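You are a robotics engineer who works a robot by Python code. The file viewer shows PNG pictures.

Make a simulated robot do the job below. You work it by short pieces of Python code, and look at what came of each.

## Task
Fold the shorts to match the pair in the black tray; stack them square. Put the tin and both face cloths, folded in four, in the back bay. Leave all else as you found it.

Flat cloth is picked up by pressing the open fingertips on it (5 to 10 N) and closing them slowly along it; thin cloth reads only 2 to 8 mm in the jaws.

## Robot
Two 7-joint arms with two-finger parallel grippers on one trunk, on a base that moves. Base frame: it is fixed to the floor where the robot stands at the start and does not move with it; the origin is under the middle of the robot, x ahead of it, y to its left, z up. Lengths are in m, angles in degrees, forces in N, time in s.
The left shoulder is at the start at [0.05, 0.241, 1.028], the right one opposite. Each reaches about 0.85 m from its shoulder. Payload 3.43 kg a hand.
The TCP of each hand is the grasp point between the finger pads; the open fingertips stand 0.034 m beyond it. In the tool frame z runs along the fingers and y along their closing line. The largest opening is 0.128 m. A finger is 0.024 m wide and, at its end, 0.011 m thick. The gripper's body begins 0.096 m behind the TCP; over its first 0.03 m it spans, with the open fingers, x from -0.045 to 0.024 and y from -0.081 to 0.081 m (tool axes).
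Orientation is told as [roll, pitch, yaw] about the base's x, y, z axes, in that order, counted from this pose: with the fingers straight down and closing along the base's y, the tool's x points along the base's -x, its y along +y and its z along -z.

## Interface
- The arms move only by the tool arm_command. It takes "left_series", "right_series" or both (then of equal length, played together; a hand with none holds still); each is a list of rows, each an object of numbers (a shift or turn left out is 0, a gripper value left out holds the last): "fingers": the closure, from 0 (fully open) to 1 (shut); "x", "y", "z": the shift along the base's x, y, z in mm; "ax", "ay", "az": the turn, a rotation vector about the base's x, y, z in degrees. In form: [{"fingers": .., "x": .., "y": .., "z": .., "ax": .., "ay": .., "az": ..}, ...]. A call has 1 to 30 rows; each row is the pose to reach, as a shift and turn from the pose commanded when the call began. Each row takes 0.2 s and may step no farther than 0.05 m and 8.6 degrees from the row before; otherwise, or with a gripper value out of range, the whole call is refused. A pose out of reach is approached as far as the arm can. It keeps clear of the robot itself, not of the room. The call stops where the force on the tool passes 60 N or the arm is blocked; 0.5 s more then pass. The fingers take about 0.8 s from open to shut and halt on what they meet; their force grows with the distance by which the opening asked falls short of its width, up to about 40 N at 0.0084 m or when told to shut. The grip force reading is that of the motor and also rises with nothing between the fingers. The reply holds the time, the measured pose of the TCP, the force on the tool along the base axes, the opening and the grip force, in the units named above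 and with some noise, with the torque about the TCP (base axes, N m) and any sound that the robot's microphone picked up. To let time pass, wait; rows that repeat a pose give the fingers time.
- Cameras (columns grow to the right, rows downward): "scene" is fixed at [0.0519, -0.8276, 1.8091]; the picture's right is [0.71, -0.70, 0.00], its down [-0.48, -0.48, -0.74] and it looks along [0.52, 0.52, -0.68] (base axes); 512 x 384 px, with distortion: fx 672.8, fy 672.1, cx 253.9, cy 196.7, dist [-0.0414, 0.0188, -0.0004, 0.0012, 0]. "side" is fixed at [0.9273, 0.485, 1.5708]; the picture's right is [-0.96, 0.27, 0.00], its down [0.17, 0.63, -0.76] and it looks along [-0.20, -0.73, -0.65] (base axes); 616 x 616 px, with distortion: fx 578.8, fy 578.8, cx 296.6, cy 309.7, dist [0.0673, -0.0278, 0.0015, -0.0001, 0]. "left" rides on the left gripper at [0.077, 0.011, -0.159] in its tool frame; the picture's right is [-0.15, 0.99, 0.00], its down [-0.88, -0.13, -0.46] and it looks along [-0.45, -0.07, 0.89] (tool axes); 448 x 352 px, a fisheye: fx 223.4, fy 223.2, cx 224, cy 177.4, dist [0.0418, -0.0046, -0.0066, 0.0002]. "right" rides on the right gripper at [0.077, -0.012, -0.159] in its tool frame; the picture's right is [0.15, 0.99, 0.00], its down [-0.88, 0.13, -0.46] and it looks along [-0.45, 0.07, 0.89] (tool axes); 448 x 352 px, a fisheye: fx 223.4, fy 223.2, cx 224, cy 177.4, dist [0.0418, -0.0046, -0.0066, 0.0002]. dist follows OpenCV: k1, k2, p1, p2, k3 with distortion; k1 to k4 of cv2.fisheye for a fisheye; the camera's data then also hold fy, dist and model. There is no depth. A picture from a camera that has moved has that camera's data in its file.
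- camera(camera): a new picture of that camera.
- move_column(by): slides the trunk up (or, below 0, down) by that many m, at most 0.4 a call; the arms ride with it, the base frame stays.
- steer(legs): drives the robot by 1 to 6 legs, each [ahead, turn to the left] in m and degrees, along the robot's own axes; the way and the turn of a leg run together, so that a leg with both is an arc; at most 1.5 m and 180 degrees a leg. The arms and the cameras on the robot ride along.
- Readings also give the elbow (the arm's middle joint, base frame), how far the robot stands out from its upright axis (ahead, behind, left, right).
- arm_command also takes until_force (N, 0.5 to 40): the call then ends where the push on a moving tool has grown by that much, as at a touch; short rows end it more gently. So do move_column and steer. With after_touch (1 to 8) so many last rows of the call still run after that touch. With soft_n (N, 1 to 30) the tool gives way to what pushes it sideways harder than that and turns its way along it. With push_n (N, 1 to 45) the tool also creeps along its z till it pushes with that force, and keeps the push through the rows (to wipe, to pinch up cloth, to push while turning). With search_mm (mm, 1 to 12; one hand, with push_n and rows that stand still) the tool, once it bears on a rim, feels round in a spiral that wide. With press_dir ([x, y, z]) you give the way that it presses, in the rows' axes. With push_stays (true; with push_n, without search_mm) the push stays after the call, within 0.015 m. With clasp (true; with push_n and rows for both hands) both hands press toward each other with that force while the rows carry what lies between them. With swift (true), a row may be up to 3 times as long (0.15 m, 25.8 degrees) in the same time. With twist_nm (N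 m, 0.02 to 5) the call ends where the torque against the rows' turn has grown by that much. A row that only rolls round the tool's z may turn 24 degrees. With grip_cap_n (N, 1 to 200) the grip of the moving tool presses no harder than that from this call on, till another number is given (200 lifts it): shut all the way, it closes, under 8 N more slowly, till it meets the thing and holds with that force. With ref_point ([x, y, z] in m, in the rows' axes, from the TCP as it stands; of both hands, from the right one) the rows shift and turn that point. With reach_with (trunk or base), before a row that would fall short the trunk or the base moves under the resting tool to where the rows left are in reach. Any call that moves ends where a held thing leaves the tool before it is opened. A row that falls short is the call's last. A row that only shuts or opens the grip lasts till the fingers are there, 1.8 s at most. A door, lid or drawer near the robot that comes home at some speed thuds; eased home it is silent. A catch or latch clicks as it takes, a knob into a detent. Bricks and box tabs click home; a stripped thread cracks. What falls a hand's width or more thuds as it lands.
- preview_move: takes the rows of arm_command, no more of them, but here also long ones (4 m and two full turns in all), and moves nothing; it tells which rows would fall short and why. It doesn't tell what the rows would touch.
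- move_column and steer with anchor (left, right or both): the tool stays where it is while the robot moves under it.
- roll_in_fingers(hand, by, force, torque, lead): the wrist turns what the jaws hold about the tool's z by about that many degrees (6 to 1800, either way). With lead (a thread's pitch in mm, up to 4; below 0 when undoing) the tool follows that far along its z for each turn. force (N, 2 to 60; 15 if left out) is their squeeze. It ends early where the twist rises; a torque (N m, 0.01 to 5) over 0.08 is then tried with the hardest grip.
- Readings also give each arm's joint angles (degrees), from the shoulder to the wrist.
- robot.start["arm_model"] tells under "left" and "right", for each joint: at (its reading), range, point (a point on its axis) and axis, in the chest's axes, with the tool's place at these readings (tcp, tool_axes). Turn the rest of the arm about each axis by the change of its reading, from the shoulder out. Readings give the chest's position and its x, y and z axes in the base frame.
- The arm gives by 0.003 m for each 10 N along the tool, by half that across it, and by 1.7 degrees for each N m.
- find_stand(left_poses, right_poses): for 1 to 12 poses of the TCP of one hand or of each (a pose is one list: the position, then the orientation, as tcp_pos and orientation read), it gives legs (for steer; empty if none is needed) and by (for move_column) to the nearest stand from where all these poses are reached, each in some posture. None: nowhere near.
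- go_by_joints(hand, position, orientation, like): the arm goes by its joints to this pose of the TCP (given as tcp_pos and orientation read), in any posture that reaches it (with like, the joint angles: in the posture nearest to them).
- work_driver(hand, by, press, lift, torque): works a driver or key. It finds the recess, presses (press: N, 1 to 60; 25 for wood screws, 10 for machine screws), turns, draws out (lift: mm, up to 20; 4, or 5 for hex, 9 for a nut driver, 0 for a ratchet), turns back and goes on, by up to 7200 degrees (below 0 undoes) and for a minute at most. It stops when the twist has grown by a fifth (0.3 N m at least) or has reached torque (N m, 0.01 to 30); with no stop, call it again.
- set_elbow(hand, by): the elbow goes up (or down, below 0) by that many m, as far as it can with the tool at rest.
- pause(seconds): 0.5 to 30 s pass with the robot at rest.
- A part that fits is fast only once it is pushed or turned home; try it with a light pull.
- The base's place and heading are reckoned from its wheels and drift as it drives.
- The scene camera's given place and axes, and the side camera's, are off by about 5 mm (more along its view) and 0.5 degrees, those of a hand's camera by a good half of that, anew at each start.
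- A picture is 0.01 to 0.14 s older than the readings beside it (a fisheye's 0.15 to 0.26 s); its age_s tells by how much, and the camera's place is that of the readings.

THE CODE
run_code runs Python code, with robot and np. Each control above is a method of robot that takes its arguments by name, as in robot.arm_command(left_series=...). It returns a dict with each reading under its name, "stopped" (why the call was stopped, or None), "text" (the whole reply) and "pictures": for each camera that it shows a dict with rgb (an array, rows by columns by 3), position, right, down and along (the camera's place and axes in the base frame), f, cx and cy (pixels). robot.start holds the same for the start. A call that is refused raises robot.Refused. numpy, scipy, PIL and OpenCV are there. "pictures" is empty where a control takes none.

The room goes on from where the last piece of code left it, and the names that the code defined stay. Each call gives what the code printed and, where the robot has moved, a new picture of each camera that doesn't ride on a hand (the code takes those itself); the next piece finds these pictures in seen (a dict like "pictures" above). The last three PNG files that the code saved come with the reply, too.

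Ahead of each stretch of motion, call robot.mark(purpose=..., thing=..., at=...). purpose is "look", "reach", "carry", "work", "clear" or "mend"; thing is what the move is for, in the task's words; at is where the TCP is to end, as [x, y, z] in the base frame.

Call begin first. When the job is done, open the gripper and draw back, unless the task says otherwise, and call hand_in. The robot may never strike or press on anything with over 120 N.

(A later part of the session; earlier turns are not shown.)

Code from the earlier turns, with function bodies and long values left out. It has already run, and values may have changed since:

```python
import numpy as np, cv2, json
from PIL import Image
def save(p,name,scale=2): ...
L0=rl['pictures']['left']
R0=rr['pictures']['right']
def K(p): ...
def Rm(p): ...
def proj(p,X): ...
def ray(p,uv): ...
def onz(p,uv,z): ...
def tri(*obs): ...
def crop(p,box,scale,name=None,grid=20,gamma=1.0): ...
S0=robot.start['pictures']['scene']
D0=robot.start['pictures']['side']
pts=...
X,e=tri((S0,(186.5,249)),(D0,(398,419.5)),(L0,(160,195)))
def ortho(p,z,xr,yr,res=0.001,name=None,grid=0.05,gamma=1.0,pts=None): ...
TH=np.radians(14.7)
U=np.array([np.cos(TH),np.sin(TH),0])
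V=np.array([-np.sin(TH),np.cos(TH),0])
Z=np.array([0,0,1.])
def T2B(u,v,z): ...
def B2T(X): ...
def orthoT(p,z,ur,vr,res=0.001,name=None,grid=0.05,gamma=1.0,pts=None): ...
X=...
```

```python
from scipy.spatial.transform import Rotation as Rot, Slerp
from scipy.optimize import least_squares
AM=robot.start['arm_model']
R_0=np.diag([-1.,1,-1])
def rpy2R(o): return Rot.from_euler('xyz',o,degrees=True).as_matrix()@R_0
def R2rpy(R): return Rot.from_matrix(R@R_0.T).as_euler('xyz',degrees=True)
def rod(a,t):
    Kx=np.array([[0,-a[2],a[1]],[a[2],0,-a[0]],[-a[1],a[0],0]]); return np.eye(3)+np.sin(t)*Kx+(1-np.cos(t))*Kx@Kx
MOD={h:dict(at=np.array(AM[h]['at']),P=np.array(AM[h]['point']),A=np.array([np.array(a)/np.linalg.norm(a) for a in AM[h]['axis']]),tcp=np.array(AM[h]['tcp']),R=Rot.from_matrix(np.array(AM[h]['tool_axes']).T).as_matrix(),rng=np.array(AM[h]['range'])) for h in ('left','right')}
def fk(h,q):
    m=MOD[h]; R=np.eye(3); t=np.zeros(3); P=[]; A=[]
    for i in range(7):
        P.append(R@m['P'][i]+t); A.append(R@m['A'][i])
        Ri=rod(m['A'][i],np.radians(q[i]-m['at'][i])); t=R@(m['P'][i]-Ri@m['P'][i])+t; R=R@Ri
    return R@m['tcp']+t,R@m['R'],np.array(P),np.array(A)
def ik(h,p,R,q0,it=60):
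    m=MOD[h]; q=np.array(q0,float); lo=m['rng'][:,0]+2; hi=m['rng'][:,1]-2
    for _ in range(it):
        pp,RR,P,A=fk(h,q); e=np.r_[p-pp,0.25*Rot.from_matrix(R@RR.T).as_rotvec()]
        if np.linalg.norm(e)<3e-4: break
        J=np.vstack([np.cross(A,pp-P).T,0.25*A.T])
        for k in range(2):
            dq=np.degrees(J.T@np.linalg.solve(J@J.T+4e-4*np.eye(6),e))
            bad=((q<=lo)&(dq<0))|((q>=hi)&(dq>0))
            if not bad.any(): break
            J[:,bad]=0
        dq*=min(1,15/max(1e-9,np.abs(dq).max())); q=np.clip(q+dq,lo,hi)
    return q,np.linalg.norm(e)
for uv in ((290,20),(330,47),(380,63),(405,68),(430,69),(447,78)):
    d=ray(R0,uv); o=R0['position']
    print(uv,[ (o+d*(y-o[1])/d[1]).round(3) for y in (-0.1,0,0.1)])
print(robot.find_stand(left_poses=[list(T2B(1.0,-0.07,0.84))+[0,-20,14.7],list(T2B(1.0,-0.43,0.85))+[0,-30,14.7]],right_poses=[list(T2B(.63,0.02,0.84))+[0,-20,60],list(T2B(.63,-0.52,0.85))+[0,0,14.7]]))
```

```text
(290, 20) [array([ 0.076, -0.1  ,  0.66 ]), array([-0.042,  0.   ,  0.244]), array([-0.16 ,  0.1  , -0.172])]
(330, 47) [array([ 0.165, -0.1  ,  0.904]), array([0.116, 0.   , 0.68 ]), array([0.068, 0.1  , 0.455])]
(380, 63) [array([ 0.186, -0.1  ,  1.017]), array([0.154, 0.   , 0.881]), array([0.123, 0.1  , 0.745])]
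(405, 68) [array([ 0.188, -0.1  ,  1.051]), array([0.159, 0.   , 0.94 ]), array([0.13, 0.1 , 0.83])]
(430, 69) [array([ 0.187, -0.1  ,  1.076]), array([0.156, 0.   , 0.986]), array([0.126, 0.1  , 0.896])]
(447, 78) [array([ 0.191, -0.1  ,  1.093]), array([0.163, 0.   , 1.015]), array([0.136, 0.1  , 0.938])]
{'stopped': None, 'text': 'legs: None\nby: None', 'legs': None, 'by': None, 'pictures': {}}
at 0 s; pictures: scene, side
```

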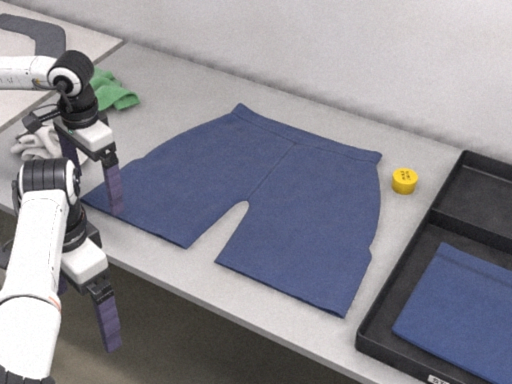

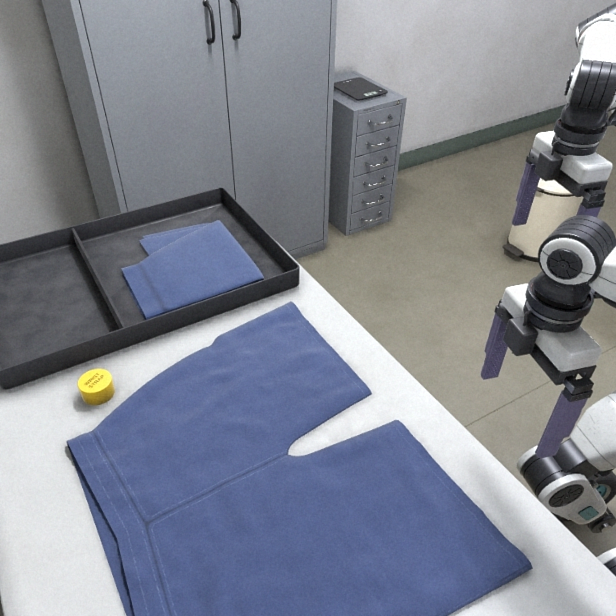

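```python
MT=np.array([U,V,Z]).T   # table->base
def Rz(a): return Rot.from_euler('z',a,degrees=True).as_matrix()
def toolT(yaw,fwd=0,side=0):
    # table frame; yaw: heading of the hand (camera behind); fwd: fingers lean ahead (about closing axis); side: fingers lean to hand's left
    return Rz(yaw)@Rot.from_euler('y',-fwd,degrees=True).as_matrix()@Rot.from_euler('x',side,degrees=True).as_matrix()@R_0
ST={'r':robot.start}
def cur(h):
    r=ST['r']; return np.array(r[h+'_tcp_pos']),rpy2R(r[h+'_orientation'])
def mkrow(p0,R0_,p,R,f=None):
    d=(p-p0)*1000; rv=Rot.from_matrix(R@R0_.T).as_rotvec(degrees=True)
    row=dict(x=float(d[0]),y=float(d[1]),z=float(d[2]),ax=float(rv[0]),ay=float(rv[1]),az=float(rv[2]))
    if f is not None: row['fingers']=float(f)
    return row
def hyp(stand,p,R):
    # pose in table frame seen from stand (u,v,heading) -> pose in base frame for the robot as it now stands
    x,y,hd=ST['r']['robot x, y, heading']
    M=Rz(hd)@Rz(-stand[2]); return M@(np.array(p,float)-np.array([stand[0],stand[1],0]))+np.array([x,y,0]),M@R
def prev(L=None,Rr=None):
    kw={}
    for h,l in (('left',L),('right',Rr)):
        if l:
            p0,R0_=cur(h); kw[h+'_series']=[mkrow(p0,R0_,*hyp(*a)) for a in l]
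    return robot.preview_move(**kw)['text']
def wristd(h,stand,p,R,dz=0):
    w=Rz(-stand[2])@(np.array(p)-0.236*R[:,2]-np.array([stand[0],stand[1],1.0285+dz]))
    s=np.array([0.05,0.241 if h=='left' else -0.241,0]); return w.round(3),round(float(np.linalg.norm(w-s)),3)
for A,B in (((0.27,-0.2,10),(0.27,-0.2,-30)),((0.27,-0.1,0),(0.27,-0.1,-40)),((0.27,0.0,-10),(0.27,0.0,-55))):
    L=[(A,(1.0,-0.075,0.84),toolT(0,30)),(A,(1.0,-0.12,0.97),toolT(0,30)),(B,(1.0,-0.25,0.99),toolT(-10,35)),(B,(1.0,-0.43,0.85),toolT(-20,40))]
    Rr=[(A,(0.63,0.02,0.84),toolT(45,20)),(A,(0.63,-0.05,1.0),toolT(45,20)),(B,(0.63,-0.25,1.08),toolT(45,20)),(B,(0.63,-0.52,0.85),toolT(45,30))]
    print(A,B)
    for a,b in zip(L,Rr): print(wristd('left',*a),wristd('right',*b))
    print(prev(L,Rr))
```

```text
(0.27, -0.2, 10) (0.27, -0.2, -30)
(array([0.624, 0.017, 0.016]), 0.617) (array([0.327, 0.108, 0.033]), 0.446)
(array([ 0.617, -0.027,  0.146]), 0.644) (array([0.314, 0.039, 0.193]), 0.431)
(array([0.53 , 0.275, 0.155]), 0.506) (array([0.316, 0.059, 0.273]), 0.485)
(array([0.598, 0.139, 0.002]), 0.557) (array([ 0.441, -0.211,  0.026]), 0.393)
left hand would fall short: row 1, 2, 3 (row 1: the arm would meet the robot's body; short by 0.013 m and 1.0 degrees; another posture of the arm reaches the last pose; with reach_with the robot looks for a place from which the rows are in reach)
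right hand would fall short: row 1, 2, 3, 4 (row 1: joint 2 at its end (1 is at the shoulder); short by 0.273 m and 26.0 degrees; another posture of the arm reaches the last pose; with reach_with the robot looks for a place from which the rows are in reach)
(0.27, -0.1, 0) (0.27, -0.1, -40)
(array([0.612, 0.025, 0.016]), 0.602) (array([0.303, 0.063, 0.033]), 0.397)
(array([ 0.612, -0.02 ,  0.146]), 0.637) (array([ 0.303, -0.007,  0.193]), 0.395)
(array([0.538, 0.287, 0.155]), 0.514) (array([0.365, 0.036, 0.273]), 0.501)
(array([0.629, 0.165, 0.002]), 0.584) (array([ 0.535, -0.208,  0.026]), 0.487)
left hand would fall short: row 2, 3 (row 2: the arm is stretched; short by 0.09 m and 0.0 degrees; another posture of the arm reaches the last pose; with reach_with the robot looks for a place from which the rows are in reach)
right hand would fall short: row 1, 2, 3, 4 (row 1: joint 2 at its end (1 is at the shoulder); short by 0.227 m and 29.0 degrees; another posture of the arm reaches the last pose; with reach_with the robot looks for a place from which the rows are in reach)
(0.27, 0.0, -10) (0.27, 0.0, -55)
(array([0.616, 0.032, 0.016]), 0.603) (array([0.305, 0.016, 0.033]), 0.363)
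(array([ 0.624, -0.012,  0.146]), 0.644) (array([ 0.317, -0.053,  0.193]), 0.379)
(array([0.528, 0.359, 0.155]), 0.516) (array([0.425, 0.072, 0.273]), 0.56)
(array([0.647, 0.264, 0.002]), 0.597) (array([ 0.653, -0.12 ,  0.026]), 0.616)
left hand would fall short: row 2, 3 (row 2: the arm is stretched; short by 0.098 m and 0.0 degrees; another posture of the arm reaches the last pose; with reach_with the robot looks for a place from which the rows are in reach)
right hand would fall short: row 1, 2, 3, 4 (row 1: joint 2 at its end (1 is at the shoulder); short by 0.176 m and 29.0 degrees; no clear posture reaches the last pose from here; it does with the base 0.1 m ahead and 0.0 to the left; it does with the tool turned by [2.0, -13.0, -8.0] degrees about the base axes; with reach_with the robot looks for a place from which the rows are in reach)
at 0 s; pictures: scene, side
```

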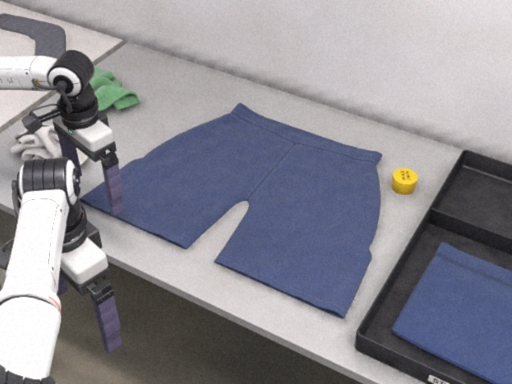

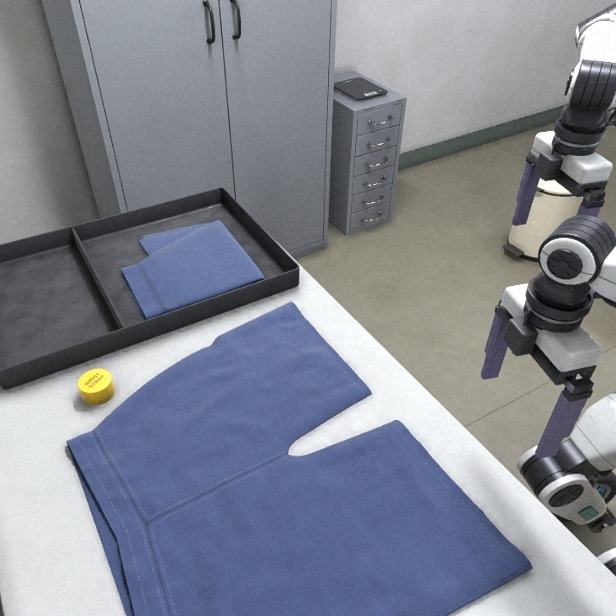

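```python
rng=np.random.default_rng(0)
def toChest(stand,dz,p,R):
    M=Rz(-stand[2]); return M@(np.array(p,float)-np.array([stand[0],stand[1],1.0285+dz])),M@R
def sols(h,p,R,n=40):
    out=[]
    for i in range(n):
        r=MOD[h]['rng']; q0=rng.uniform(r[:,0],r[:,1]); q0[0]=rng.uniform(60,140); q0[1]=rng.uniform(-10,50)
        q,e=ik(h,p,R,q0)
        if e<1e-3: out.append(q)
    return out
A=(0.27,-0.071,-14.7); dz=0.12
for h,p,R in (('right',(0.62,0.03,0.84),toolT(45,25)),('right',(0.78,-0.35,0.84),toolT(75,0)),('left',(1.0,-0.075,0.84),toolT(0,28))):
    print(h,p)
    s=sols(h,*toChest(A,dz,p,R)); s.sort(key=lambda q:q[2])
    for q in s: print(q.round(0),fk(h,q)[2][3].round(2))
```

```text
right (0.62, 0.03, 0.84)
[ 115.  -21. -124.  102.   76.  -33.   75.] [ 0.31 -0.11  0.11]
[ 115.  -21. -124.  102. -104.   33. -105.] [ 0.31 -0.11  0.11]
[ 115.  -21. -124.  102.   76.  -33.   75.] [ 0.31 -0.11  0.11]
[ 115.  -21. -124.  102.   76.  -33.   75.] [ 0.31 -0.11  0.11]
[ 115.  -21. -124.  102.   76.  -33.   75.] [ 0.31 -0.11  0.11]
[ 115.  -21. -124.  102. -104.   33. -105.] [ 0.31 -0.11  0.11]
[ 110.  -18. -121.  102. -107.   39. -107.] [ 0.33 -0.13  0.09]
[ 107.  -16. -119.  102. -108.   43. -109.] [ 0.33 -0.14  0.07]
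[ 104.  -15. -117.  102.   70.  -45.   70.] [ 0.34 -0.14  0.06]
[  97.  -12. -112.  102. -113.   53. -114.] [ 0.35 -0.16  0.03]
[  92.  -10. -109.  102.   64.  -58.   63.] [ 0.35 -0.17  0.  ]
[  91.  -10. -108.  102.   64.  -58.   63.] [ 0.35 -0.17  0.  ]
[ 67.  -6. -91. 102.  49. -79.  48.] [ 0.33 -0.19 -0.12]
[  60.   -6.  -86.  102. -135.   84. -137.] [ 0.32 -0.19 -0.15]
[ 57.  -6. -83. 102.  42. -87.  41.] [ 0.31 -0.19 -0.17]
[ 47.  -8. -76. 102.  34. -93.  32.] [ 0.27 -0.18 -0.21]
[  32.  -13.  -66.  102. -160.  100. -162.] [ 0.22 -0.15 -0.25]
[  27.  -15.  -62.  102.   15. -102.   13.] [ 0.19 -0.14 -0.26]
[  17.  -21.  -56.  102.    3. -104.    1.] [ 0.14 -0.11 -0.27]
right (0.78, -0.35, 0.84)
[ 109.    9. -145.   68.  -45.   56.  125.] [ 0.35 -0.28  0.09]
[ 108.   10. -141.   68.  -50.   57.  127.] [ 0.35 -0.29  0.08]
[ 104.   14. -133.   68.  -58.   61.  131.] [ 0.35 -0.3   0.06]
[ 103.   15. -130.   68.  -62.   63.  132.] [ 0.35 -0.31  0.06]
[  96.   19. -116.   68.  105.  -71.  -45.] [ 0.35 -0.33  0.02]
[  89.   22. -103.   68.   94.  -77.  -44.] [ 0.35 -0.34 -0.01]
[ 84.  22. -94.  68.  87. -82. -44.] [ 0.34 -0.34 -0.03]
[ 83.  22. -92.  68.  86. -83. -44.] [ 0.34 -0.34 -0.04]
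[ 83.  22. -91.  68. -95.  84. 136.] [ 0.34 -0.34 -0.04]
[ 81.  22. -88.  68.  83. -85. -44.] [ 0.34 -0.34 -0.05]
[ 78.  22. -83.  68.  79. -88. -45.] [ 0.34 -0.34 -0.06]
[  74.   21.  -76.   68. -107.   92.  135.] [ 0.34 -0.34 -0.08]
[ 73.  21. -75.  68.  72. -92. -46.] [ 0.34 -0.34 -0.08]
[ 66.  18. -61.  68.  61. -99. -49.] [ 0.33 -0.32 -0.11]
[  63.   17.  -55.   68.   55. -102.  -51.] [ 0.32 -0.31 -0.13]
[  61.   15.  -51.   68.   52. -104.  -52.] [ 0.32 -0.31 -0.13]
[  58.   12.  -42.   68.   43. -108.  -56.] [ 0.32 -0.29 -0.15]
[  55.    9.  -36.   68.   37. -110.  -59.] [ 0.31 -0.28 -0.16]
left (1.0, -0.075, 0.84)
[ 100.    6. -144.   52.  -72.   42. -119.] [0.36 0.26 0.04]
[ 100.    6. -143.   52.  -73.   42. -119.] [0.36 0.26 0.04]
[  94.   12. -125.   52.  -91.   50. -118.] [0.36 0.29 0.01]
[  92.   13. -120.   52.   84.  -53.   62.] [0.36 0.3  0.  ]
[  92.   14. -119.   52.   83.  -53.   62.] [ 0.36  0.3  -0.  ]
[ 83.  16. -97.  52.  65. -62.  59.] [ 0.35  0.31 -0.04]
[  65.   12.  -55.   52. -147.   76. -134.] [ 0.33  0.29 -0.12]
[  60.    8.  -40.   52. -160.   79. -140.] [ 0.33  0.27 -0.14]
[ 56.   1. -24.  52.   6. -81.  32.] [ 0.32  0.24 -0.16]
[ 54.  -4. -12.  52.  -5. -81.  26.] [ 0.31  0.21 -0.16]
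[  54.  -11.    2.   52.  162.   80. -161.] [ 0.31  0.18 -0.16]
[  54.  -14.    9.   52.  156.   78. -164.] [ 0.31  0.17 -0.16]
[ 54. -15.  10.  52. -25. -78.  16.] [ 0.31  0.17 -0.16]
[ 55. -18.  17.  52. -31. -77.  13.] [ 0.3   0.15 -0.16]
[ 55. -18.  17.  52. -31. -77.  13.] [ 0.3   0.15 -0.15]
[ 55. -18.  18.  52. -32. -76.  12.] [ 0.3   0.15 -0.15]
[ 56. -20.  21.  52. -34. -76.  11.] [ 0.3   0.14 -0.15]
[ 56. -21.  25.  52. -37. -75.  10.] [ 0.3   0.14 -0.15]
at 0 s; pictures: none, as the robot has not moved
```

```python
from scipy.interpolate import PchipInterpolator, CubicSpline
def segd(a,b,c,d):
    s=np.linspace(0,1,12)[:,None]; P=a+(b-a)*s; Q=c+(d-c)*s
    return np.min(np.linalg.norm(P[:,None]-Q[None],axis=2))
def caps(h,q):
    p,R,P,A=fk(h,q); sy=0.011 if h=='left' else -0.012
    return [(P[1],P[3],.055),(P[3],P[5],.048),(P[5],p-0.125*R[:,2],.047),(p-0.11*R[:,2]-0.06*R[:,1]-.01*R[:,0],p-0.11*R[:,2]+0.06*R[:,1]-.01*R[:,0],.038),(p+R@np.array([.08,sy,-.17]),p+R@np.array([.04,sy,-.19]),.03),(p-0.09*R[:,2],p+0.03*R[:,2],.025)]
def clear(ql,qr):
    a=caps('left',ql); b=caps('right',qr)
    return min((round(segd(x[0],x[1],y[0],y[1])-x[2]-y[2],3),i,j) for i,x in enumerate(a) for j,y in enumerate(b))
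def torso(h,q):
    m=9
    for a,b,r in caps(h,q)[1:]:
        P=a+(b-a)*np.linspace(0,1,8)[:,None]
        d=np.linalg.norm(np.maximum(np.abs(P-np.array([0,0,-.1]))-np.array([.11,.12,.2]),0),axis=1)-0.05-r; m=min(m,d.min())
    return round(m,3)
def sim(seq,ql,qr,dz,n=5,verbose=True):
    # seq: list of (stand,(pL,RL),(pR,RR)) in table frame
    last=None
    for st,l,r in seq:
        now=[toChest(st,dz,*l),toChest(st,dz,*r)]
        if last is None: last=now
        worst=(9,); em=[0,0]
        for t in np.linspace(0,1,n+1)[1:]:
            qs=[]
            for k,(h,q) in enumerate((('left',ql),('right',qr))):
                p=last[k][0]*(1-t)+now[k][0]*t; R=Slerp([0,1],Rot.from_matrix([last[k][1],now[k][1]]))(t).as_matrix()
                q,e=ik(h,p,R,q); qs.append(q); em[k]=max(em[k],e)
            ql,qr=qs; worst=min(worst,clear(ql,qr))
        last=now
        if verbose: print('L',ql.round(0),'%.3f'%em[0],torso('left',ql),'| R',qr.round(0),'%.3f'%em[1],torso('right',qr),'| clr',worst)
    return ql,qr
A=(0.27,-0.071,-14.7); B=(0.27,-0.071,-50); dz=0.12
seq=[(A,((0.95,-0.075,0.96),toolT(0,28)),((0.59,0.0,0.96),toolT(45,25))),
(A,((1.0,-0.075,0.835),toolT(0,28)),((0.605,0.02,0.835),toolT(45,25))),
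(A,((1.0,-0.11,0.93),toolT(0,30)),((0.605,-0.03,0.97),toolT(35,25))),
(A,((1.0,-0.13,0.95),toolT(0,35)),((0.605,-0.07,1.0),toolT(30,25))),
(B,((1.0,-0.25,0.97),toolT(0,38)),((0.605,-0.25,1.06),toolT(0,20))),
(B,((1.0,-0.37,0.93),toolT(0,42)),((0.605,-0.43,0.98),toolT(-30,20,15))),
(B,((1.0,-0.43,0.85),toolT(-5,42)),((0.605,-0.52,0.86),toolT(-45,20,25)))]
sim(seq,[94,12,-125,52,-91,50,-118],[91,-10,-108,102,64,-58,63],dz);
```

```text
L [ 112.   19. -124.   74.  -89.   60. -110.] 0.000 0.206 | R [104.  -2. -94. 115.  79. -67.  62.] 0.000 0.026 | clr (np.float64(0.094), 0, 3)
L [  94.   12. -125.   52.  -91.   50. -118.] 0.000 0.201 | R [  91.   -8. -109.  106.   61.  -58.   66.] 0.000 0.043 | clr (np.float64(0.103), 0, 3)
L [ 102.    9. -122.   52.  -88.   58. -119.] 0.000 0.19 | R [106.   2. -94. 117.  79. -70.  70.] 0.000 0.039 | clr (np.float64(0.071), 0, 3)
L [ 105.    7. -124.   55.  -92.   56. -112.] 0.000 0.183 | R [109.   9. -91. 121.  83. -73.  72.] 0.000 0.04 | clr (np.float64(0.073), 0, 3)
L [ 123.   43. -141.   86. -104.   64.  -85.] 0.000 0.257 | R [112.  -1. -84.  99.  97. -79.  52.] 0.000 0.086 | clr (np.float64(0.098), 0, 3)
L [ 106.   22. -136.   60. -101.   62.  -85.] 0.000 0.22 | R [ 98.  23. -91.  98.  90. -67.  54.] 0.000 0.193 | clr (np.float64(0.158), 1, 3)
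L [  89.   10. -133.   33.  -99.   54.  -95.] 0.000 0.197 | R [ 82.  30. -95.  88.  84. -49.  49.] 0.000 0.228 | clr (np.float64(0.162), 1, 3)
at 0 s; pictures: none, as the robot has not moved
```

```python
REG={'R':MT.copy(),'t':np.zeros(3)}   # table frame -> reported base frame
def W(p,R=None):
    q=REG['R']@np.asarray(p,float)+REG['t']
    return q if R is None else (q,REG['R']@R)
def Wi(p,R=None):
    q=REG['R'].T@(np.asarray(p,float)-REG['t'])
    return q if R is None else (q,REG['R'].T@R)
def curT(h): return Wi(*cur(h))
def standT():
    x,y,hd=ST['r']['robot x, y, heading']; p=Wi([x,y,0]); return (round(p[0],4),round(p[1],4),round(hd-np.degrees(np.arctan2(REG['R'][1,0],REG['R'][0,0])),2))
FING={'left':0.,'right':0.}
def fo(w): return float(np.clip(1-w/0.128,0,1))
def show(r,full=False):
    if r.get('stopped'): print('STOPPED:',r['stopped'])
    for h in ('left','right'):
        if h+'_tcp_pos' in r:
            p,R=Wi(r[h+'_tcp_pos'],rpy2R(r[h+'_orientation']))
            print(h,'tcpT',p.round(4),'dir',R[:,2].round(2),'cl',R[:,1].round(2),'F',r.get(h+'_wrist_force'),'w',r.get(h+'_width'),'g',r.get(h+'_finger_force'),'q',r.get(h+'_joint angles'))
    print('t',r.get('time_s'),'stand',standT(),'chest',ST['r'].get('chest position'))
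    known=('time_s','left_','right_','trunk travel','robot x','stands out','chest ')
    for ln in r['text'].split('\n'):
        if full or not ln.startswith(known): print('  |',ln)
def upd(r):
    d=dict(ST['r']); d.update({k:v for k,v in r.items() if k not in('pictures',)}); ST['r']=d; return r
def plan(L=None,R=None,step=0.04,astep=7.0,nmin=2,ease=True):
    # L,R: lists of (p,Rmat,fingers or None) in table frame, the same number of waypoints for both
    ws={h:w for h,w in (('left',L),('right',R)) if w}
    n=len(next(iter(ws.values()))); dat={}; cost=np.zeros(n)
    for h,w in ws.items():
        p0,R0_=curT(h); P=[p0]; Rs=[R0_]; F=[FING[h]]
        for a in w:
            P.append(np.array(a[0],float) if a[0] is not None else P[-1]); Rs.append(a[1] if a[1] is not None else Rs[-1]); F.append(a[2] if len(a)>2 and a[2] is not None else F[-1])
        P=np.array(P); rr=Rot.from_matrix(np.array(Rs))
        c=np.maximum(np.linalg.norm(np.diff(P,axis=0),axis=1)/step,np.degrees((rr[1:]*rr[:-1].inv()).magnitude())/astep)
        cost=np.maximum(cost,c); dat[h]=(P,rr,np.array(F))
    s=np.r_[0,np.cumsum(np.maximum(cost,.3))]
    N=max(nmin,int(np.ceil(s[-1]*(1.2 if ease else 1))))
    while True:
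        t=np.linspace(0,1,N+1)
        if ease:
            tt=np.linspace(0,1,201); v=np.minimum(1,np.minimum(tt,1-tt)/0.2+0.15); cs=np.r_[0,np.cumsum((v[1:]+v[:-1])/2)]; t=np.interp(t,tt,cs/cs[-1])
        ss=np.clip(t*s[-1],0,s[-1]); out={}; ok=True
        for h,(P,rr,F) in dat.items():
            pp=PchipInterpolator(s,P)(ss); RR=Slerp(s,rr)(ss); ff=np.interp(ss,s,F)
            if np.linalg.norm(np.diff(pp,axis=0),axis=1).max()>0.049 or np.degrees((RR[1:]*RR[:-1].inv()).magnitude()).max()>8.4: ok=False
            out[h]=[(pp[i],RR[i].as_matrix(),ff[i]) for i in range(1,N+1)]
        if ok: return out
        N+=1
def rowsof(pl,base=None):
    kw={}
    for h,l in pl.items():
        p0,R0_=cur(h) if base is None else base[h]
        rows=[]; lastf=FING[h]; ch=any(abs(a[2]-FING[h])>1e-6 for a in l)
        for p,R,f in l: rows.append(mkrow(p0,R0_,*W(p,R),f if ch else None))
        kw[h+'_series']=rows
    return kw
def pv(pl):
    N=len(next(iter(pl.values()))); idx=list(range(N)) if N<=30 else [int(round(i)) for i in np.linspace(0,N-1,30)]
    return robot.preview_move(**rowsof({h:[l[i] for i in idx] for h,l in pl.items()}))['text']
def run(pl,quiet=False,**kw):
    N=len(next(iter(pl.values()))); k=int(np.ceil(N/30)); ed=[int(round(N*i/k)) for i in range(k+1)]; base=None
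    for i in range(k):
        part={h:l[ed[i]:ed[i+1]] for h,l in pl.items()}
        r=upd(robot.arm_command(**rowsof(part,base),**kw))
        for h,l in part.items(): FING[h]=l[-1][2]
        if r.get('stopped'): break
        base={h:W(l[-1][0],l[-1][1]) for h,l in part.items()}
    if not quiet or r.get('stopped'): show(r)
    return r
def mark(purpose,thing,p): robot.mark(purpose=purpose,thing=thing,at=[float(x) for x in W(p)])
def cam(n):
    return robot.camera(camera=n)['pictures'][n]
def inT(p,hand=True):
    q=dict(p)
    if hand:
        q['position']=Wi(p['position'])
        for k in('right','down','along'): q[k]=REG['R'].T@np.asarray(p[k])
    else:
        for k in('position','right','down','along'): q[k]=MT.T@np.asarray(p[k])
    return q
def fromStand(A,p,R):
    # pose in table frame at stand A -> pose in table frame with the robot where it now stands
    return Wi(*hyp(A,p,R))
pL=(0.945,-0.07,0.975); pR=(0.575,-0.02,0.975)
mark('reach','shorts',pL)
r=upd(robot.move_column(by=0.12)); show(r)
pl=plan(L=[(*fromStand(A,pL,toolT(0,28)),fo(0.055))]); print(pv(pl))
```

```text
left tcpT [ 0.5043 -0.0674  1.0921] dir [ 0.  0. -1.] cl [0.25 0.97 0.  ] F [0.0, 0.2, -0.8] w 0.128 g 0.0 q [117.0, 14.3, -99.0, 70.9, -64.7, 96.7, -123.9]
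right tcpT [ 0.2377 -0.2865  1.1516] dir [-0.  0. -1.] cl [0.25 0.97 0.  ] F [0.7, -1.0, 0.6] w 0.128 g 0.0 q [-11.1, 136.2, 46.5, 117.9, -37.3, 89.4, -128.1]
t 2.0 stand (np.float64(-0.0003), np.float64(-0.0024), np.float64(-14.5)) chest [0.0002, 0.0, 1.149]
every row is in reach
at 2 s; pictures: scene, side
```

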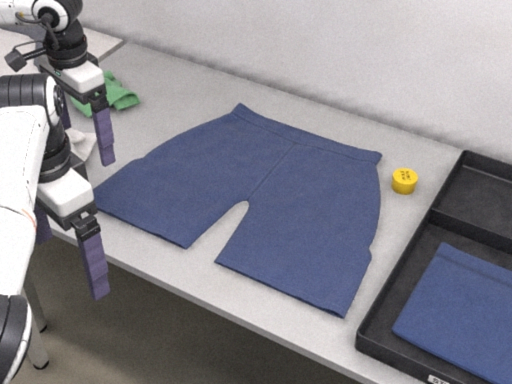

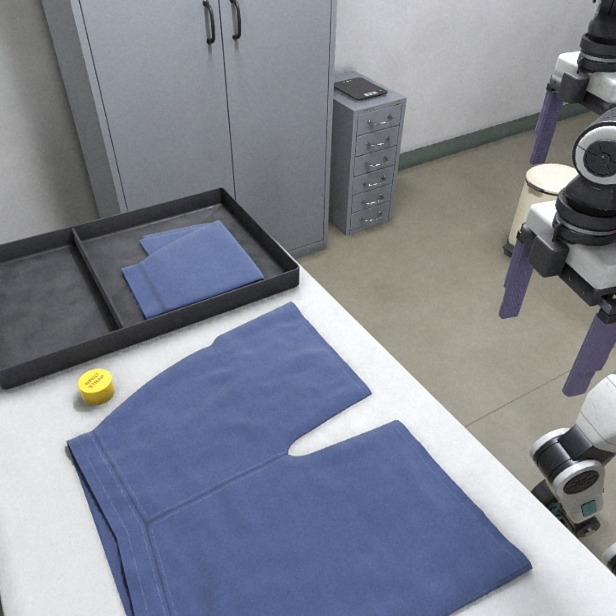

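```python
L1=cam('left'); R1=cam('right')
r=run(pl)
p,Rm_=W(*fromStand(A,pR,toolT(45,25)))
mark('reach','shorts',Wi(p))
try:
    r=upd(robot.go_by_joints(hand='right',position=[float(x) for x in p],orientation=[float(x) for x in R2rpy(Rm_)],like=[104,-2,-94,115,79,-67,62])); show(r)
except robot.Refused as e: print('refused',e)
L2=cam('left'); R2=cam('right')
save(L1,'l0.png'); save(L2,'l.png'); save(R2,'r.png')
```

```text
left tcpT [6.741e-01 7.000e-04 9.757e-01] dir [ 0.47  0.   -0.88] cl [-0.  1.  0.] F [0.4, 0.0, -0.7] w 0.055 g 0.1 q [108.3, 23.3, -113.5, 75.7, -95.9, 67.7, -110.6]
right tcpT [ 0.2376 -0.2864  1.1524] dir [-0.  0. -1.] cl [ 0.25  0.97 -0.  ] F [0.5, -1.5, 0.7] w 0.128 g 0.0 q [-11.0, 136.2, 46.6, 117.8, -37.2, 89.5, -128.2]
t 3.8 stand (np.float64(-0.0003), np.float64(-0.0024), np.float64(-14.5)) chest [0.0001, 0.0, 1.1489]
  | left joints allow a turn about the tool's z of: [60.0, -280.0]
refused it found no way there; nothing moved
at 4 s; pictures: scene, side, l0.png, l.png, r.png
```

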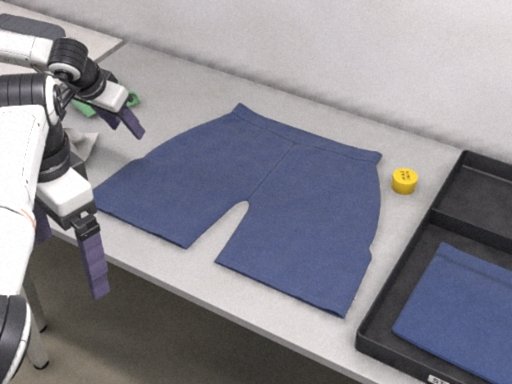

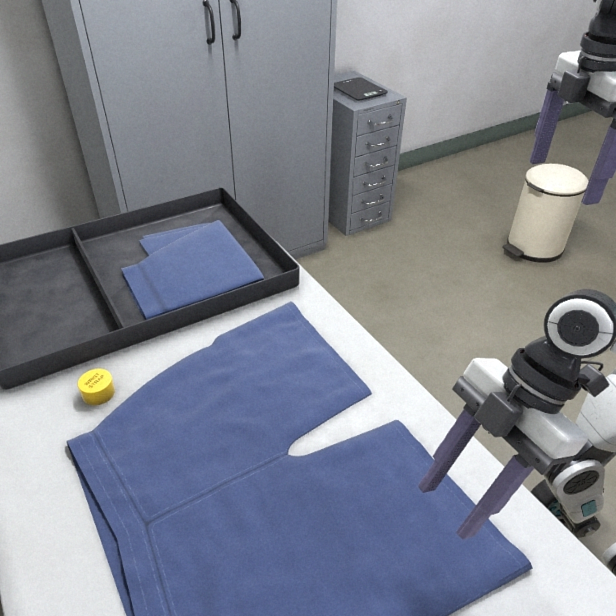

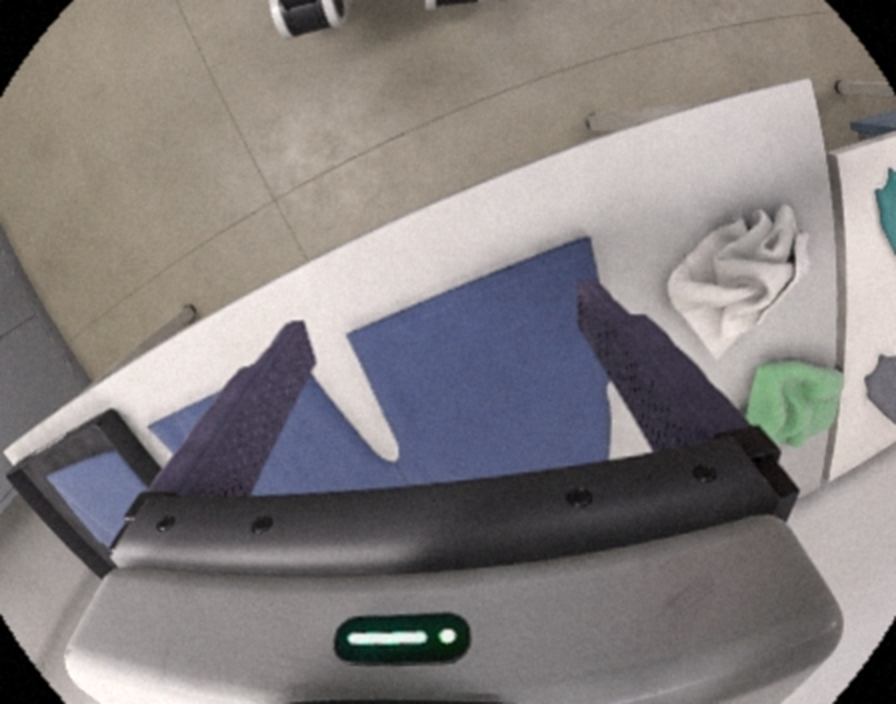

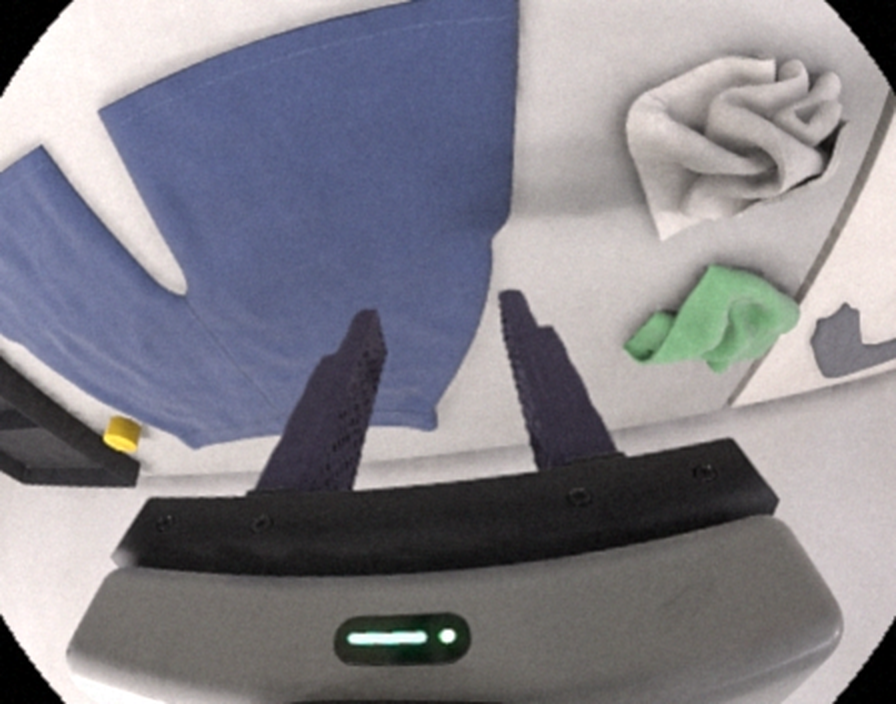

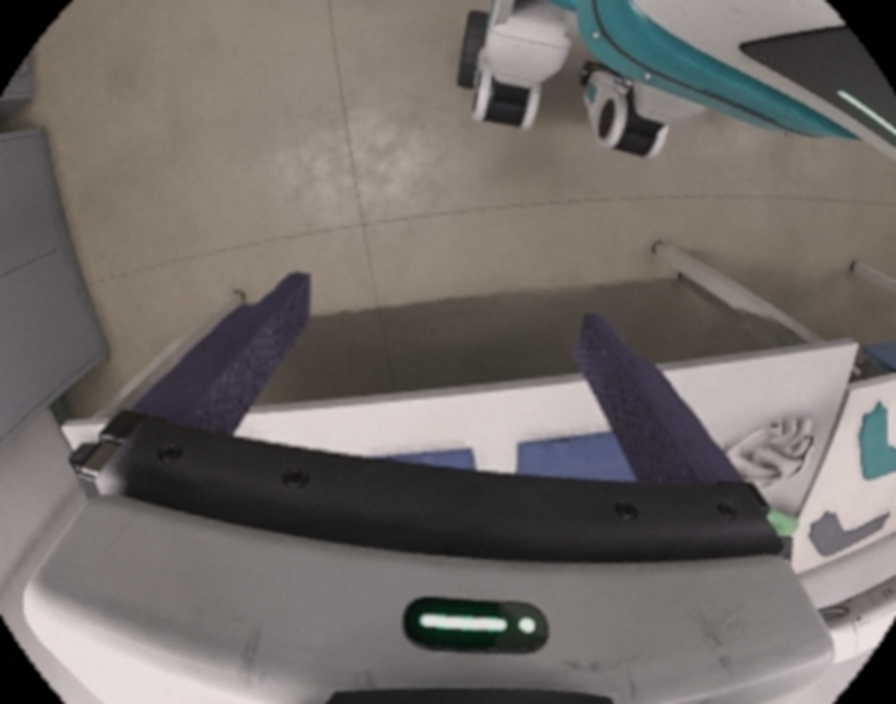

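```python
q0=np.array(ST['r']['right_joint angles']); qL=np.array(ST['r']['left_joint angles'])
def jpath(h,qa,qb,n=25):
    P=np.array([fk(h,qa+(qb-qa)*t)[0] for t in np.linspace(0,1,n)]); a,b=P[0],P[-1]; d=b-a
    t=np.clip((P-a)@d/max(d@d,1e-9),0,1); dev=np.linalg.norm(P-a-t[:,None]*d,axis=1).max()
    return round(dev,3),round(min(a[2],b[2])-P[:,2].min(),3)
res=[]
p,Rc=toChest(A,0.12,pR,toolT(45,25))
for q in sols('right',p,Rc,60): res.append((jpath('right',q0,q),q.round(0)))
res.sort(key=lambda a:a[0][0])
for a in res[:12]: print(a)
print([a for a in res if a[1][5]<0][:5])
from scipy.optimize import minimize
best=[]
for i in range(3000):
    q=np.array([rng.uniform(40,130),rng.uniform(0,70),rng.uniform(-140,-40),rng.uniform(60,135),rng.uniform(20,130),rng.uniform(-100,-20),rng.uniform(-40,90)])
    p_,R_,_,_=fk('right',q)
    if p_[0]<0.3 or R_[2,2]>-0.6 or p_[2]<-0.22 or p_[1]<-0.35: continue
    best.append((jpath('right',q0,q,13),q.round(0),p_.round(2),R_[:,2].round(2)))
best.sort(key=lambda a:a[0][0])
for a in best[:10]: print(a)
```

```text
((np.float64(0.126), np.float64(0.0)), array([ 125.,   -1., -104.,  120.,  -90.,   49., -115.]))
((np.float64(0.151), np.float64(0.0)), array([  93.,    2.,  -84.,  120., -106.,   81., -120.]))
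((np.float64(0.154), np.float64(0.0)), array([  91.,    2.,  -83.,  120., -107.,   83., -120.]))
((np.float64(0.166), np.float64(0.0)), array([  85.,    0.,  -79.,  120., -110.,   89., -122.]))
((np.float64(0.167), np.float64(0.0)), array([ 140.,   -6., -113.,  120.,  -79.,   32., -117.]))
((np.float64(0.174), np.float64(0.0)), array([  81.,   -0.,  -76.,  120., -112.,   93., -124.]))
((np.float64(0.176), np.float64(0.0)), array([  80.,   -1.,  -76.,  120., -113.,   94., -124.]))
((np.float64(0.182), np.float64(0.007)), array([  77.,   -1.,  -74.,  120., -115.,   97., -125.]))
((np.float64(0.183), np.float64(0.008)), array([  77.,   -2.,  -74.,  120., -115.,   97., -126.]))
((np.float64(0.206), np.float64(0.041)), array([  67.,   -5.,  -68.,  120., -122.,  106., -131.]))
((np.float64(0.218), np.float64(0.056)), array([  62.,   -7.,  -65.,  120., -125.,  111., -134.]))
((np.float64(0.22), np.float64(0.0)), array([ 154.,  -12., -120.,  120.,  -58.,   18., -131.]))
[((np.float64(0.296), np.float64(0.0)), array([ 88.,   1., -81., 120.,  71., -86.,  59.])), ((np.float64(0.296), np.float64(0.0)), array([ 90.,   1., -82., 120.,  72., -84.,  59.])), ((np.float64(0.296), np.float64(0.0)), array([ 86.,   1., -80., 120.,  71., -88.,  58.])), ((np.float64(0.298), np.float64(0.0)), array([ 98.,   2., -87., 120.,  76., -77.,  62.])), ((np.float64(0.299), np.float64(0.0)), array([ 76.,  -2., -73., 120.,  64., -98.,  54.]))]
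((np.float64(0.162), np.float64(0.0)), array([ 124.,   50., -136.,  122.,   47.,  -22.,   87.]), array([ 0.53, -0.13, -0.17]), array([ 0.61,  0.5 , -0.61]))
((np.float64(0.17), np.float64(0.0)), array([ 105.,   68., -122.,  127.,   29.,  -46.,   -4.]), array([ 0.53, -0.25, -0.21]), array([ 0.78,  0.16, -0.6 ]))
((np.float64(0.184), np.float64(0.0)), array([ 117.,   15., -129.,  108.,   32.,  -23.,   82.]), array([ 0.52,  0.07, -0.19]), array([ 0.52,  0.6 , -0.61]))
((np.float64(0.185), np.float64(0.0)), array([ 121.,   35., -134.,  126.,   44.,  -42.,  -36.]), array([ 0.5 , -0.1 , -0.22]), array([ 0.61,  0.28, -0.74]))
((np.float64(0.197), np.float64(0.0)), array([ 119.,   49., -128.,  135.,  112.,  -25.,   81.]), array([ 0.32, -0.04, -0.2 ]), array([-0.  ,  0.68, -0.73]))
((np.float64(0.205), np.float64(0.0)), array([  99.,   66., -113.,  122.,   31.,  -66.,   10.]), array([ 0.55, -0.34, -0.21]), array([ 0.75, -0.2 , -0.62]))
((np.float64(0.209), np.float64(0.0)), array([ 112.,   45., -126.,  104.,   63.,  -24.,   83.]), array([ 0.61, -0.14, -0.19]), array([ 0.64,  0.41, -0.65]))
((np.float64(0.214), np.float64(0.0)), array([ 104.,   32., -106.,  125.,   51.,  -41.,  -31.]), array([ 0.44,  0.05, -0.16]), array([ 0.45,  0.62, -0.64]))
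((np.float64(0.215), np.float64(0.0)), array([ 114.,   14., -128.,  107.,   43.,  -50.,  -23.]), array([ 0.57, -0.01, -0.21]), array([ 0.74,  0.2 , -0.64]))
((np.float64(0.217), np.float64(0.0)), array([ 118.,   36., -129.,  102.,   62.,  -35.,    8.]), array([ 0.62, -0.14, -0.17]), array([ 0.68,  0.22, -0.7 ]))
at 4 s; pictures: none, as the robot has not moved
```

```python
p,Rm_=W(*fromStand(A,pR,toolT(45,25)))
try:
    r=upd(robot.go_by_joints(hand='right',position=[float(x) for x in p],orientation=[float(x) for x in R2rpy(Rm_)],like=[106,2,-92,120,-100,68,-118])); show(r)
except robot.Refused as e: print('refused',e)
R3=cam('right'); save(R3,'r.png')
```

```text
refused it found no way there; nothing moved
at 4 s; pictures: scene, side, r.png
```

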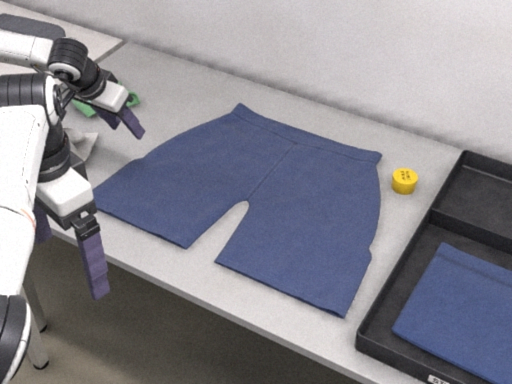

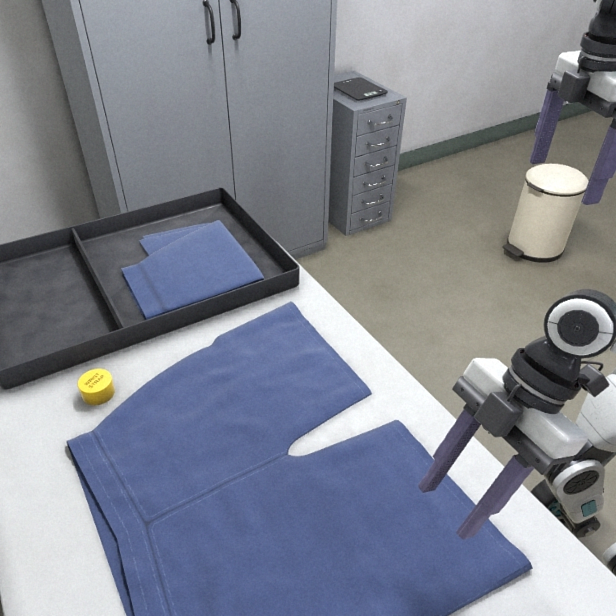

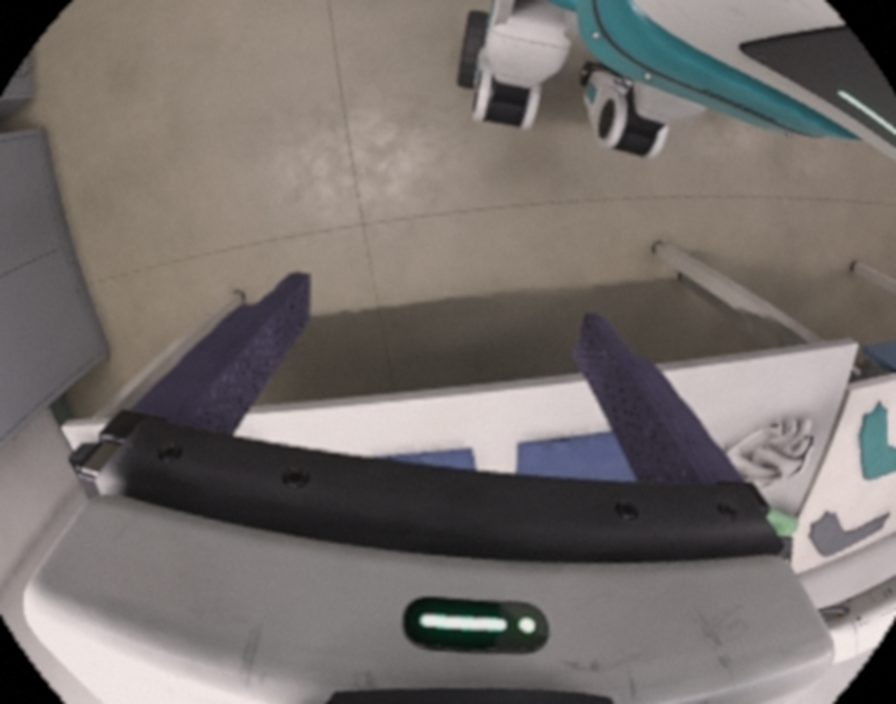

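```python
def pathclr(h,qa,qb,qo):
    m=9;c=9
    for t in np.linspace(0,1,13):
        q=qa+(qb-qa)*t; m=min(m,torso(h,q)); c=min(c,(clear(qo,q) if h=='right' else clear(q,qo))[0])
    return m,c
print(pathclr('right',q0,np.array([106,2,-92,120,-100,68,-118.]),qL))
cand=[]
for x,y in ((0.42,0.0),(0.45,-0.05),(0.48,-0.1),(0.42,-0.12)):
  for yaw,tilt in ((55,28),(45,40),(30,45)):
    R_=toolT(yaw,tilt); p_=np.array([x,y,-0.16])
    for s in ([106,12,-92,110,-100,68,-118],[120,20,-120,110,-90,45,-118],[120,30,-130,115,50,-30,60],[110,20,-110,115,70,-50,60]):
        q,e=ik('right',p_,R_,s)
        if e<1e-3: cand.append((jpath('right',q0,q,15),pathclr('right',q0,q,qL),(x,y,yaw,tilt),q.round(0)))
for c in cand:
    if c[0][0]<0.21: print([float(a) for a in c[0]],[float(a) for a in c[1]],c[2],c[3])
```

```text
(np.float64(0.015), np.float64(0.098))
[0.152, 0.0] [0.093, 0.139] (0.42, 0.0, 55, 28) [ 103.   32.  -94.  119.  -95.   64. -145.]
[0.131, 0.0] [0.093, 0.118] (0.42, 0.0, 55, 28) [ 123.   27. -116.  119.  -84.   45. -145.]
[0.173, 0.0] [0.093, 0.137] (0.42, 0.0, 45, 40) [ 102.   36.  -98.  130. -117.   59. -121.]
[0.159, 0.0] [0.093, 0.112] (0.42, 0.0, 45, 40) [ 126.   28. -122.  130. -115.   39. -108.]
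[0.184, 0.0] [0.067, 0.137] (0.42, 0.0, 30, 45) [ 105.   29. -102.  134. -130.   70.  -93.]
[0.164, 0.0] [0.067, 0.119] (0.42, 0.0, 30, 45) [ 127.   21. -121.  134. -129.   53.  -77.]
[0.157, 0.0] [0.093, 0.165] (0.45, -0.05, 55, 28) [ 102.   40.  -94.  117.  -91.   63. -156.]
[0.136, 0.0] [0.093, 0.154] (0.45, -0.05, 55, 28) [ 122.   36. -118.  117.  -80.   46. -158.]
[0.176, 0.0] [0.093, 0.167] (0.45, -0.05, 45, 40) [ 101.   46.  -98.  128. -111.   55. -134.]
[0.162, 0.0] [0.093, 0.149] (0.45, -0.05, 45, 40) [ 126.   38. -126.  128. -109.   35. -124.]
[0.192, 0.0] [0.093, 0.162] (0.45, -0.05, 30, 45) [ 103.   41. -102.  134. -129.   63. -105.]
[0.176, 0.0] [0.093, 0.153] (0.45, -0.05, 30, 45) [ 127.   33. -126.  134. -130.   47.  -89.]
[0.208, 0.0] [0.093, 0.072] (0.45, -0.05, 30, 45) [ 121.   36. -120.  134.   51.  -51.   86.]
[0.162, 0.0] [0.093, 0.195] (0.48, -0.1, 55, 28) [ 101.   47.  -94.  112.  -87.   63. -169.]
[0.15, 0.0] [0.093, 0.195] (0.48, -0.1, 55, 28) [ 115.   45. -111.  112.  -80.   53. -170.]
[0.176, 0.0] [0.093, 0.193] (0.48, -0.1, 45, 40) [ 100.   54.  -98.  123. -104.   52. -149.]
[0.161, 0.0] [0.093, 0.184] (0.48, -0.1, 45, 40) [ 126.   47. -128.  123.  -99.   33. -143.]
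[0.195, 0.0] [0.093, 0.187] (0.48, -0.1, 30, 45) [ 102.   51. -101.  131. -125.   57. -118.]
[0.183, 0.0] [0.093, 0.185] (0.48, -0.1, 30, 45) [ 127.   43. -130.  131. -127.   41. -102.]
[0.195, 0.0] [0.093, 0.113] (0.48, -0.1, 30, 45) [ 125.   45. -127.  131.   54.  -43.   75.]
[0.206, 0.0] [0.093, 0.131] (0.48, -0.1, 30, 45) [ 114.   49. -115.  131.   55.  -50.   68.]
[0.148, 0.0] [0.093, 0.237] (0.42, -0.12, 55, 28) [ 103.   56.  -94.  126.  -88.   64. -163.]
[0.132, 0.0] [0.093, 0.221] (0.42, -0.12, 55, 28) [ 128.   51. -123.  126.  -80.   48. -165.]
[0.166, 0.0] [0.093, 0.232] (0.42, -0.12, 45, 40) [ 102.   63.  -98.  136. -107.   53. -144.]
[0.156, 0.0] [0.093, 0.219] (0.42, -0.12, 45, 40) [ 133.   55. -133.  136. -105.   36. -137.]
[0.19, 0.0] [0.093, 0.117] (0.42, -0.12, 45, 40) [ 142.   49. -143.  136.   74.  -28.   47.]
[0.201, 0.0] [0.093, 0.174] (0.42, -0.12, 45, 40) [ 120.   60. -118.  136.   75.  -45.   39.]
at 4 s; pictures: none, as the robot has not moved
```

```python
def chest2base(p,R):
    r=ST['r']; C=np.array(r['chest axes']).T; C=Rot.from_matrix(C).as_matrix(); return C@p+np.array(r['chest position']),C@R
def gbj(h,q):
    p,R_=chest2base(*fk(h,q)[:2])
    try:
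        r=upd(robot.go_by_joints(hand=h,position=[float(x) for x in p],orientation=[float(x) for x in R2rpy(R_)],like=[float(x) for x in q])); show(r); return True
    except robot.Refused as e:
        print('refused',q,e); return False
for q in ([125,45,-127,131,54,-43,75],[124,50,-136,122,47,-22,87],[123,27,-116,119,-84,45,-145],[122,36,-118,117,-80,46,-158],[126,47,-128,123,-99,33,-143]):
    mark('reach','shorts',Wi(chest2base(*fk('right',q)[:2])[0]))
    if gbj('right',np.array(q,float)): break
R3=cam('right'); save(R3,'r.png')
```

```text
left tcpT [0.6744 0.001  0.9758] dir [ 0.47  0.   -0.88] cl [-0.  1.  0.] F [1.7, 0.0, -0.4] w 0.055 g 0.1 q [108.5, 23.3, -113.6, 75.6, -95.7, 67.7, -110.7]
right tcpT [ 0.4373 -0.2212  0.9902] dir [ 0.68  0.18 -0.71] cl [-0.26  0.96 -0.01] F [-0.8, 0.6, 2.4] w 0.128 g 0.0 q [125.1, 45.2, -126.8, 131.0, 54.6, -43.0, 74.3]
t 9.3 stand (np.float64(-0.0003), np.float64(-0.0024), np.float64(-14.5)) chest [0.0001, 0.0001, 1.1479]
at 9 s; pictures: scene, side, r.png
```

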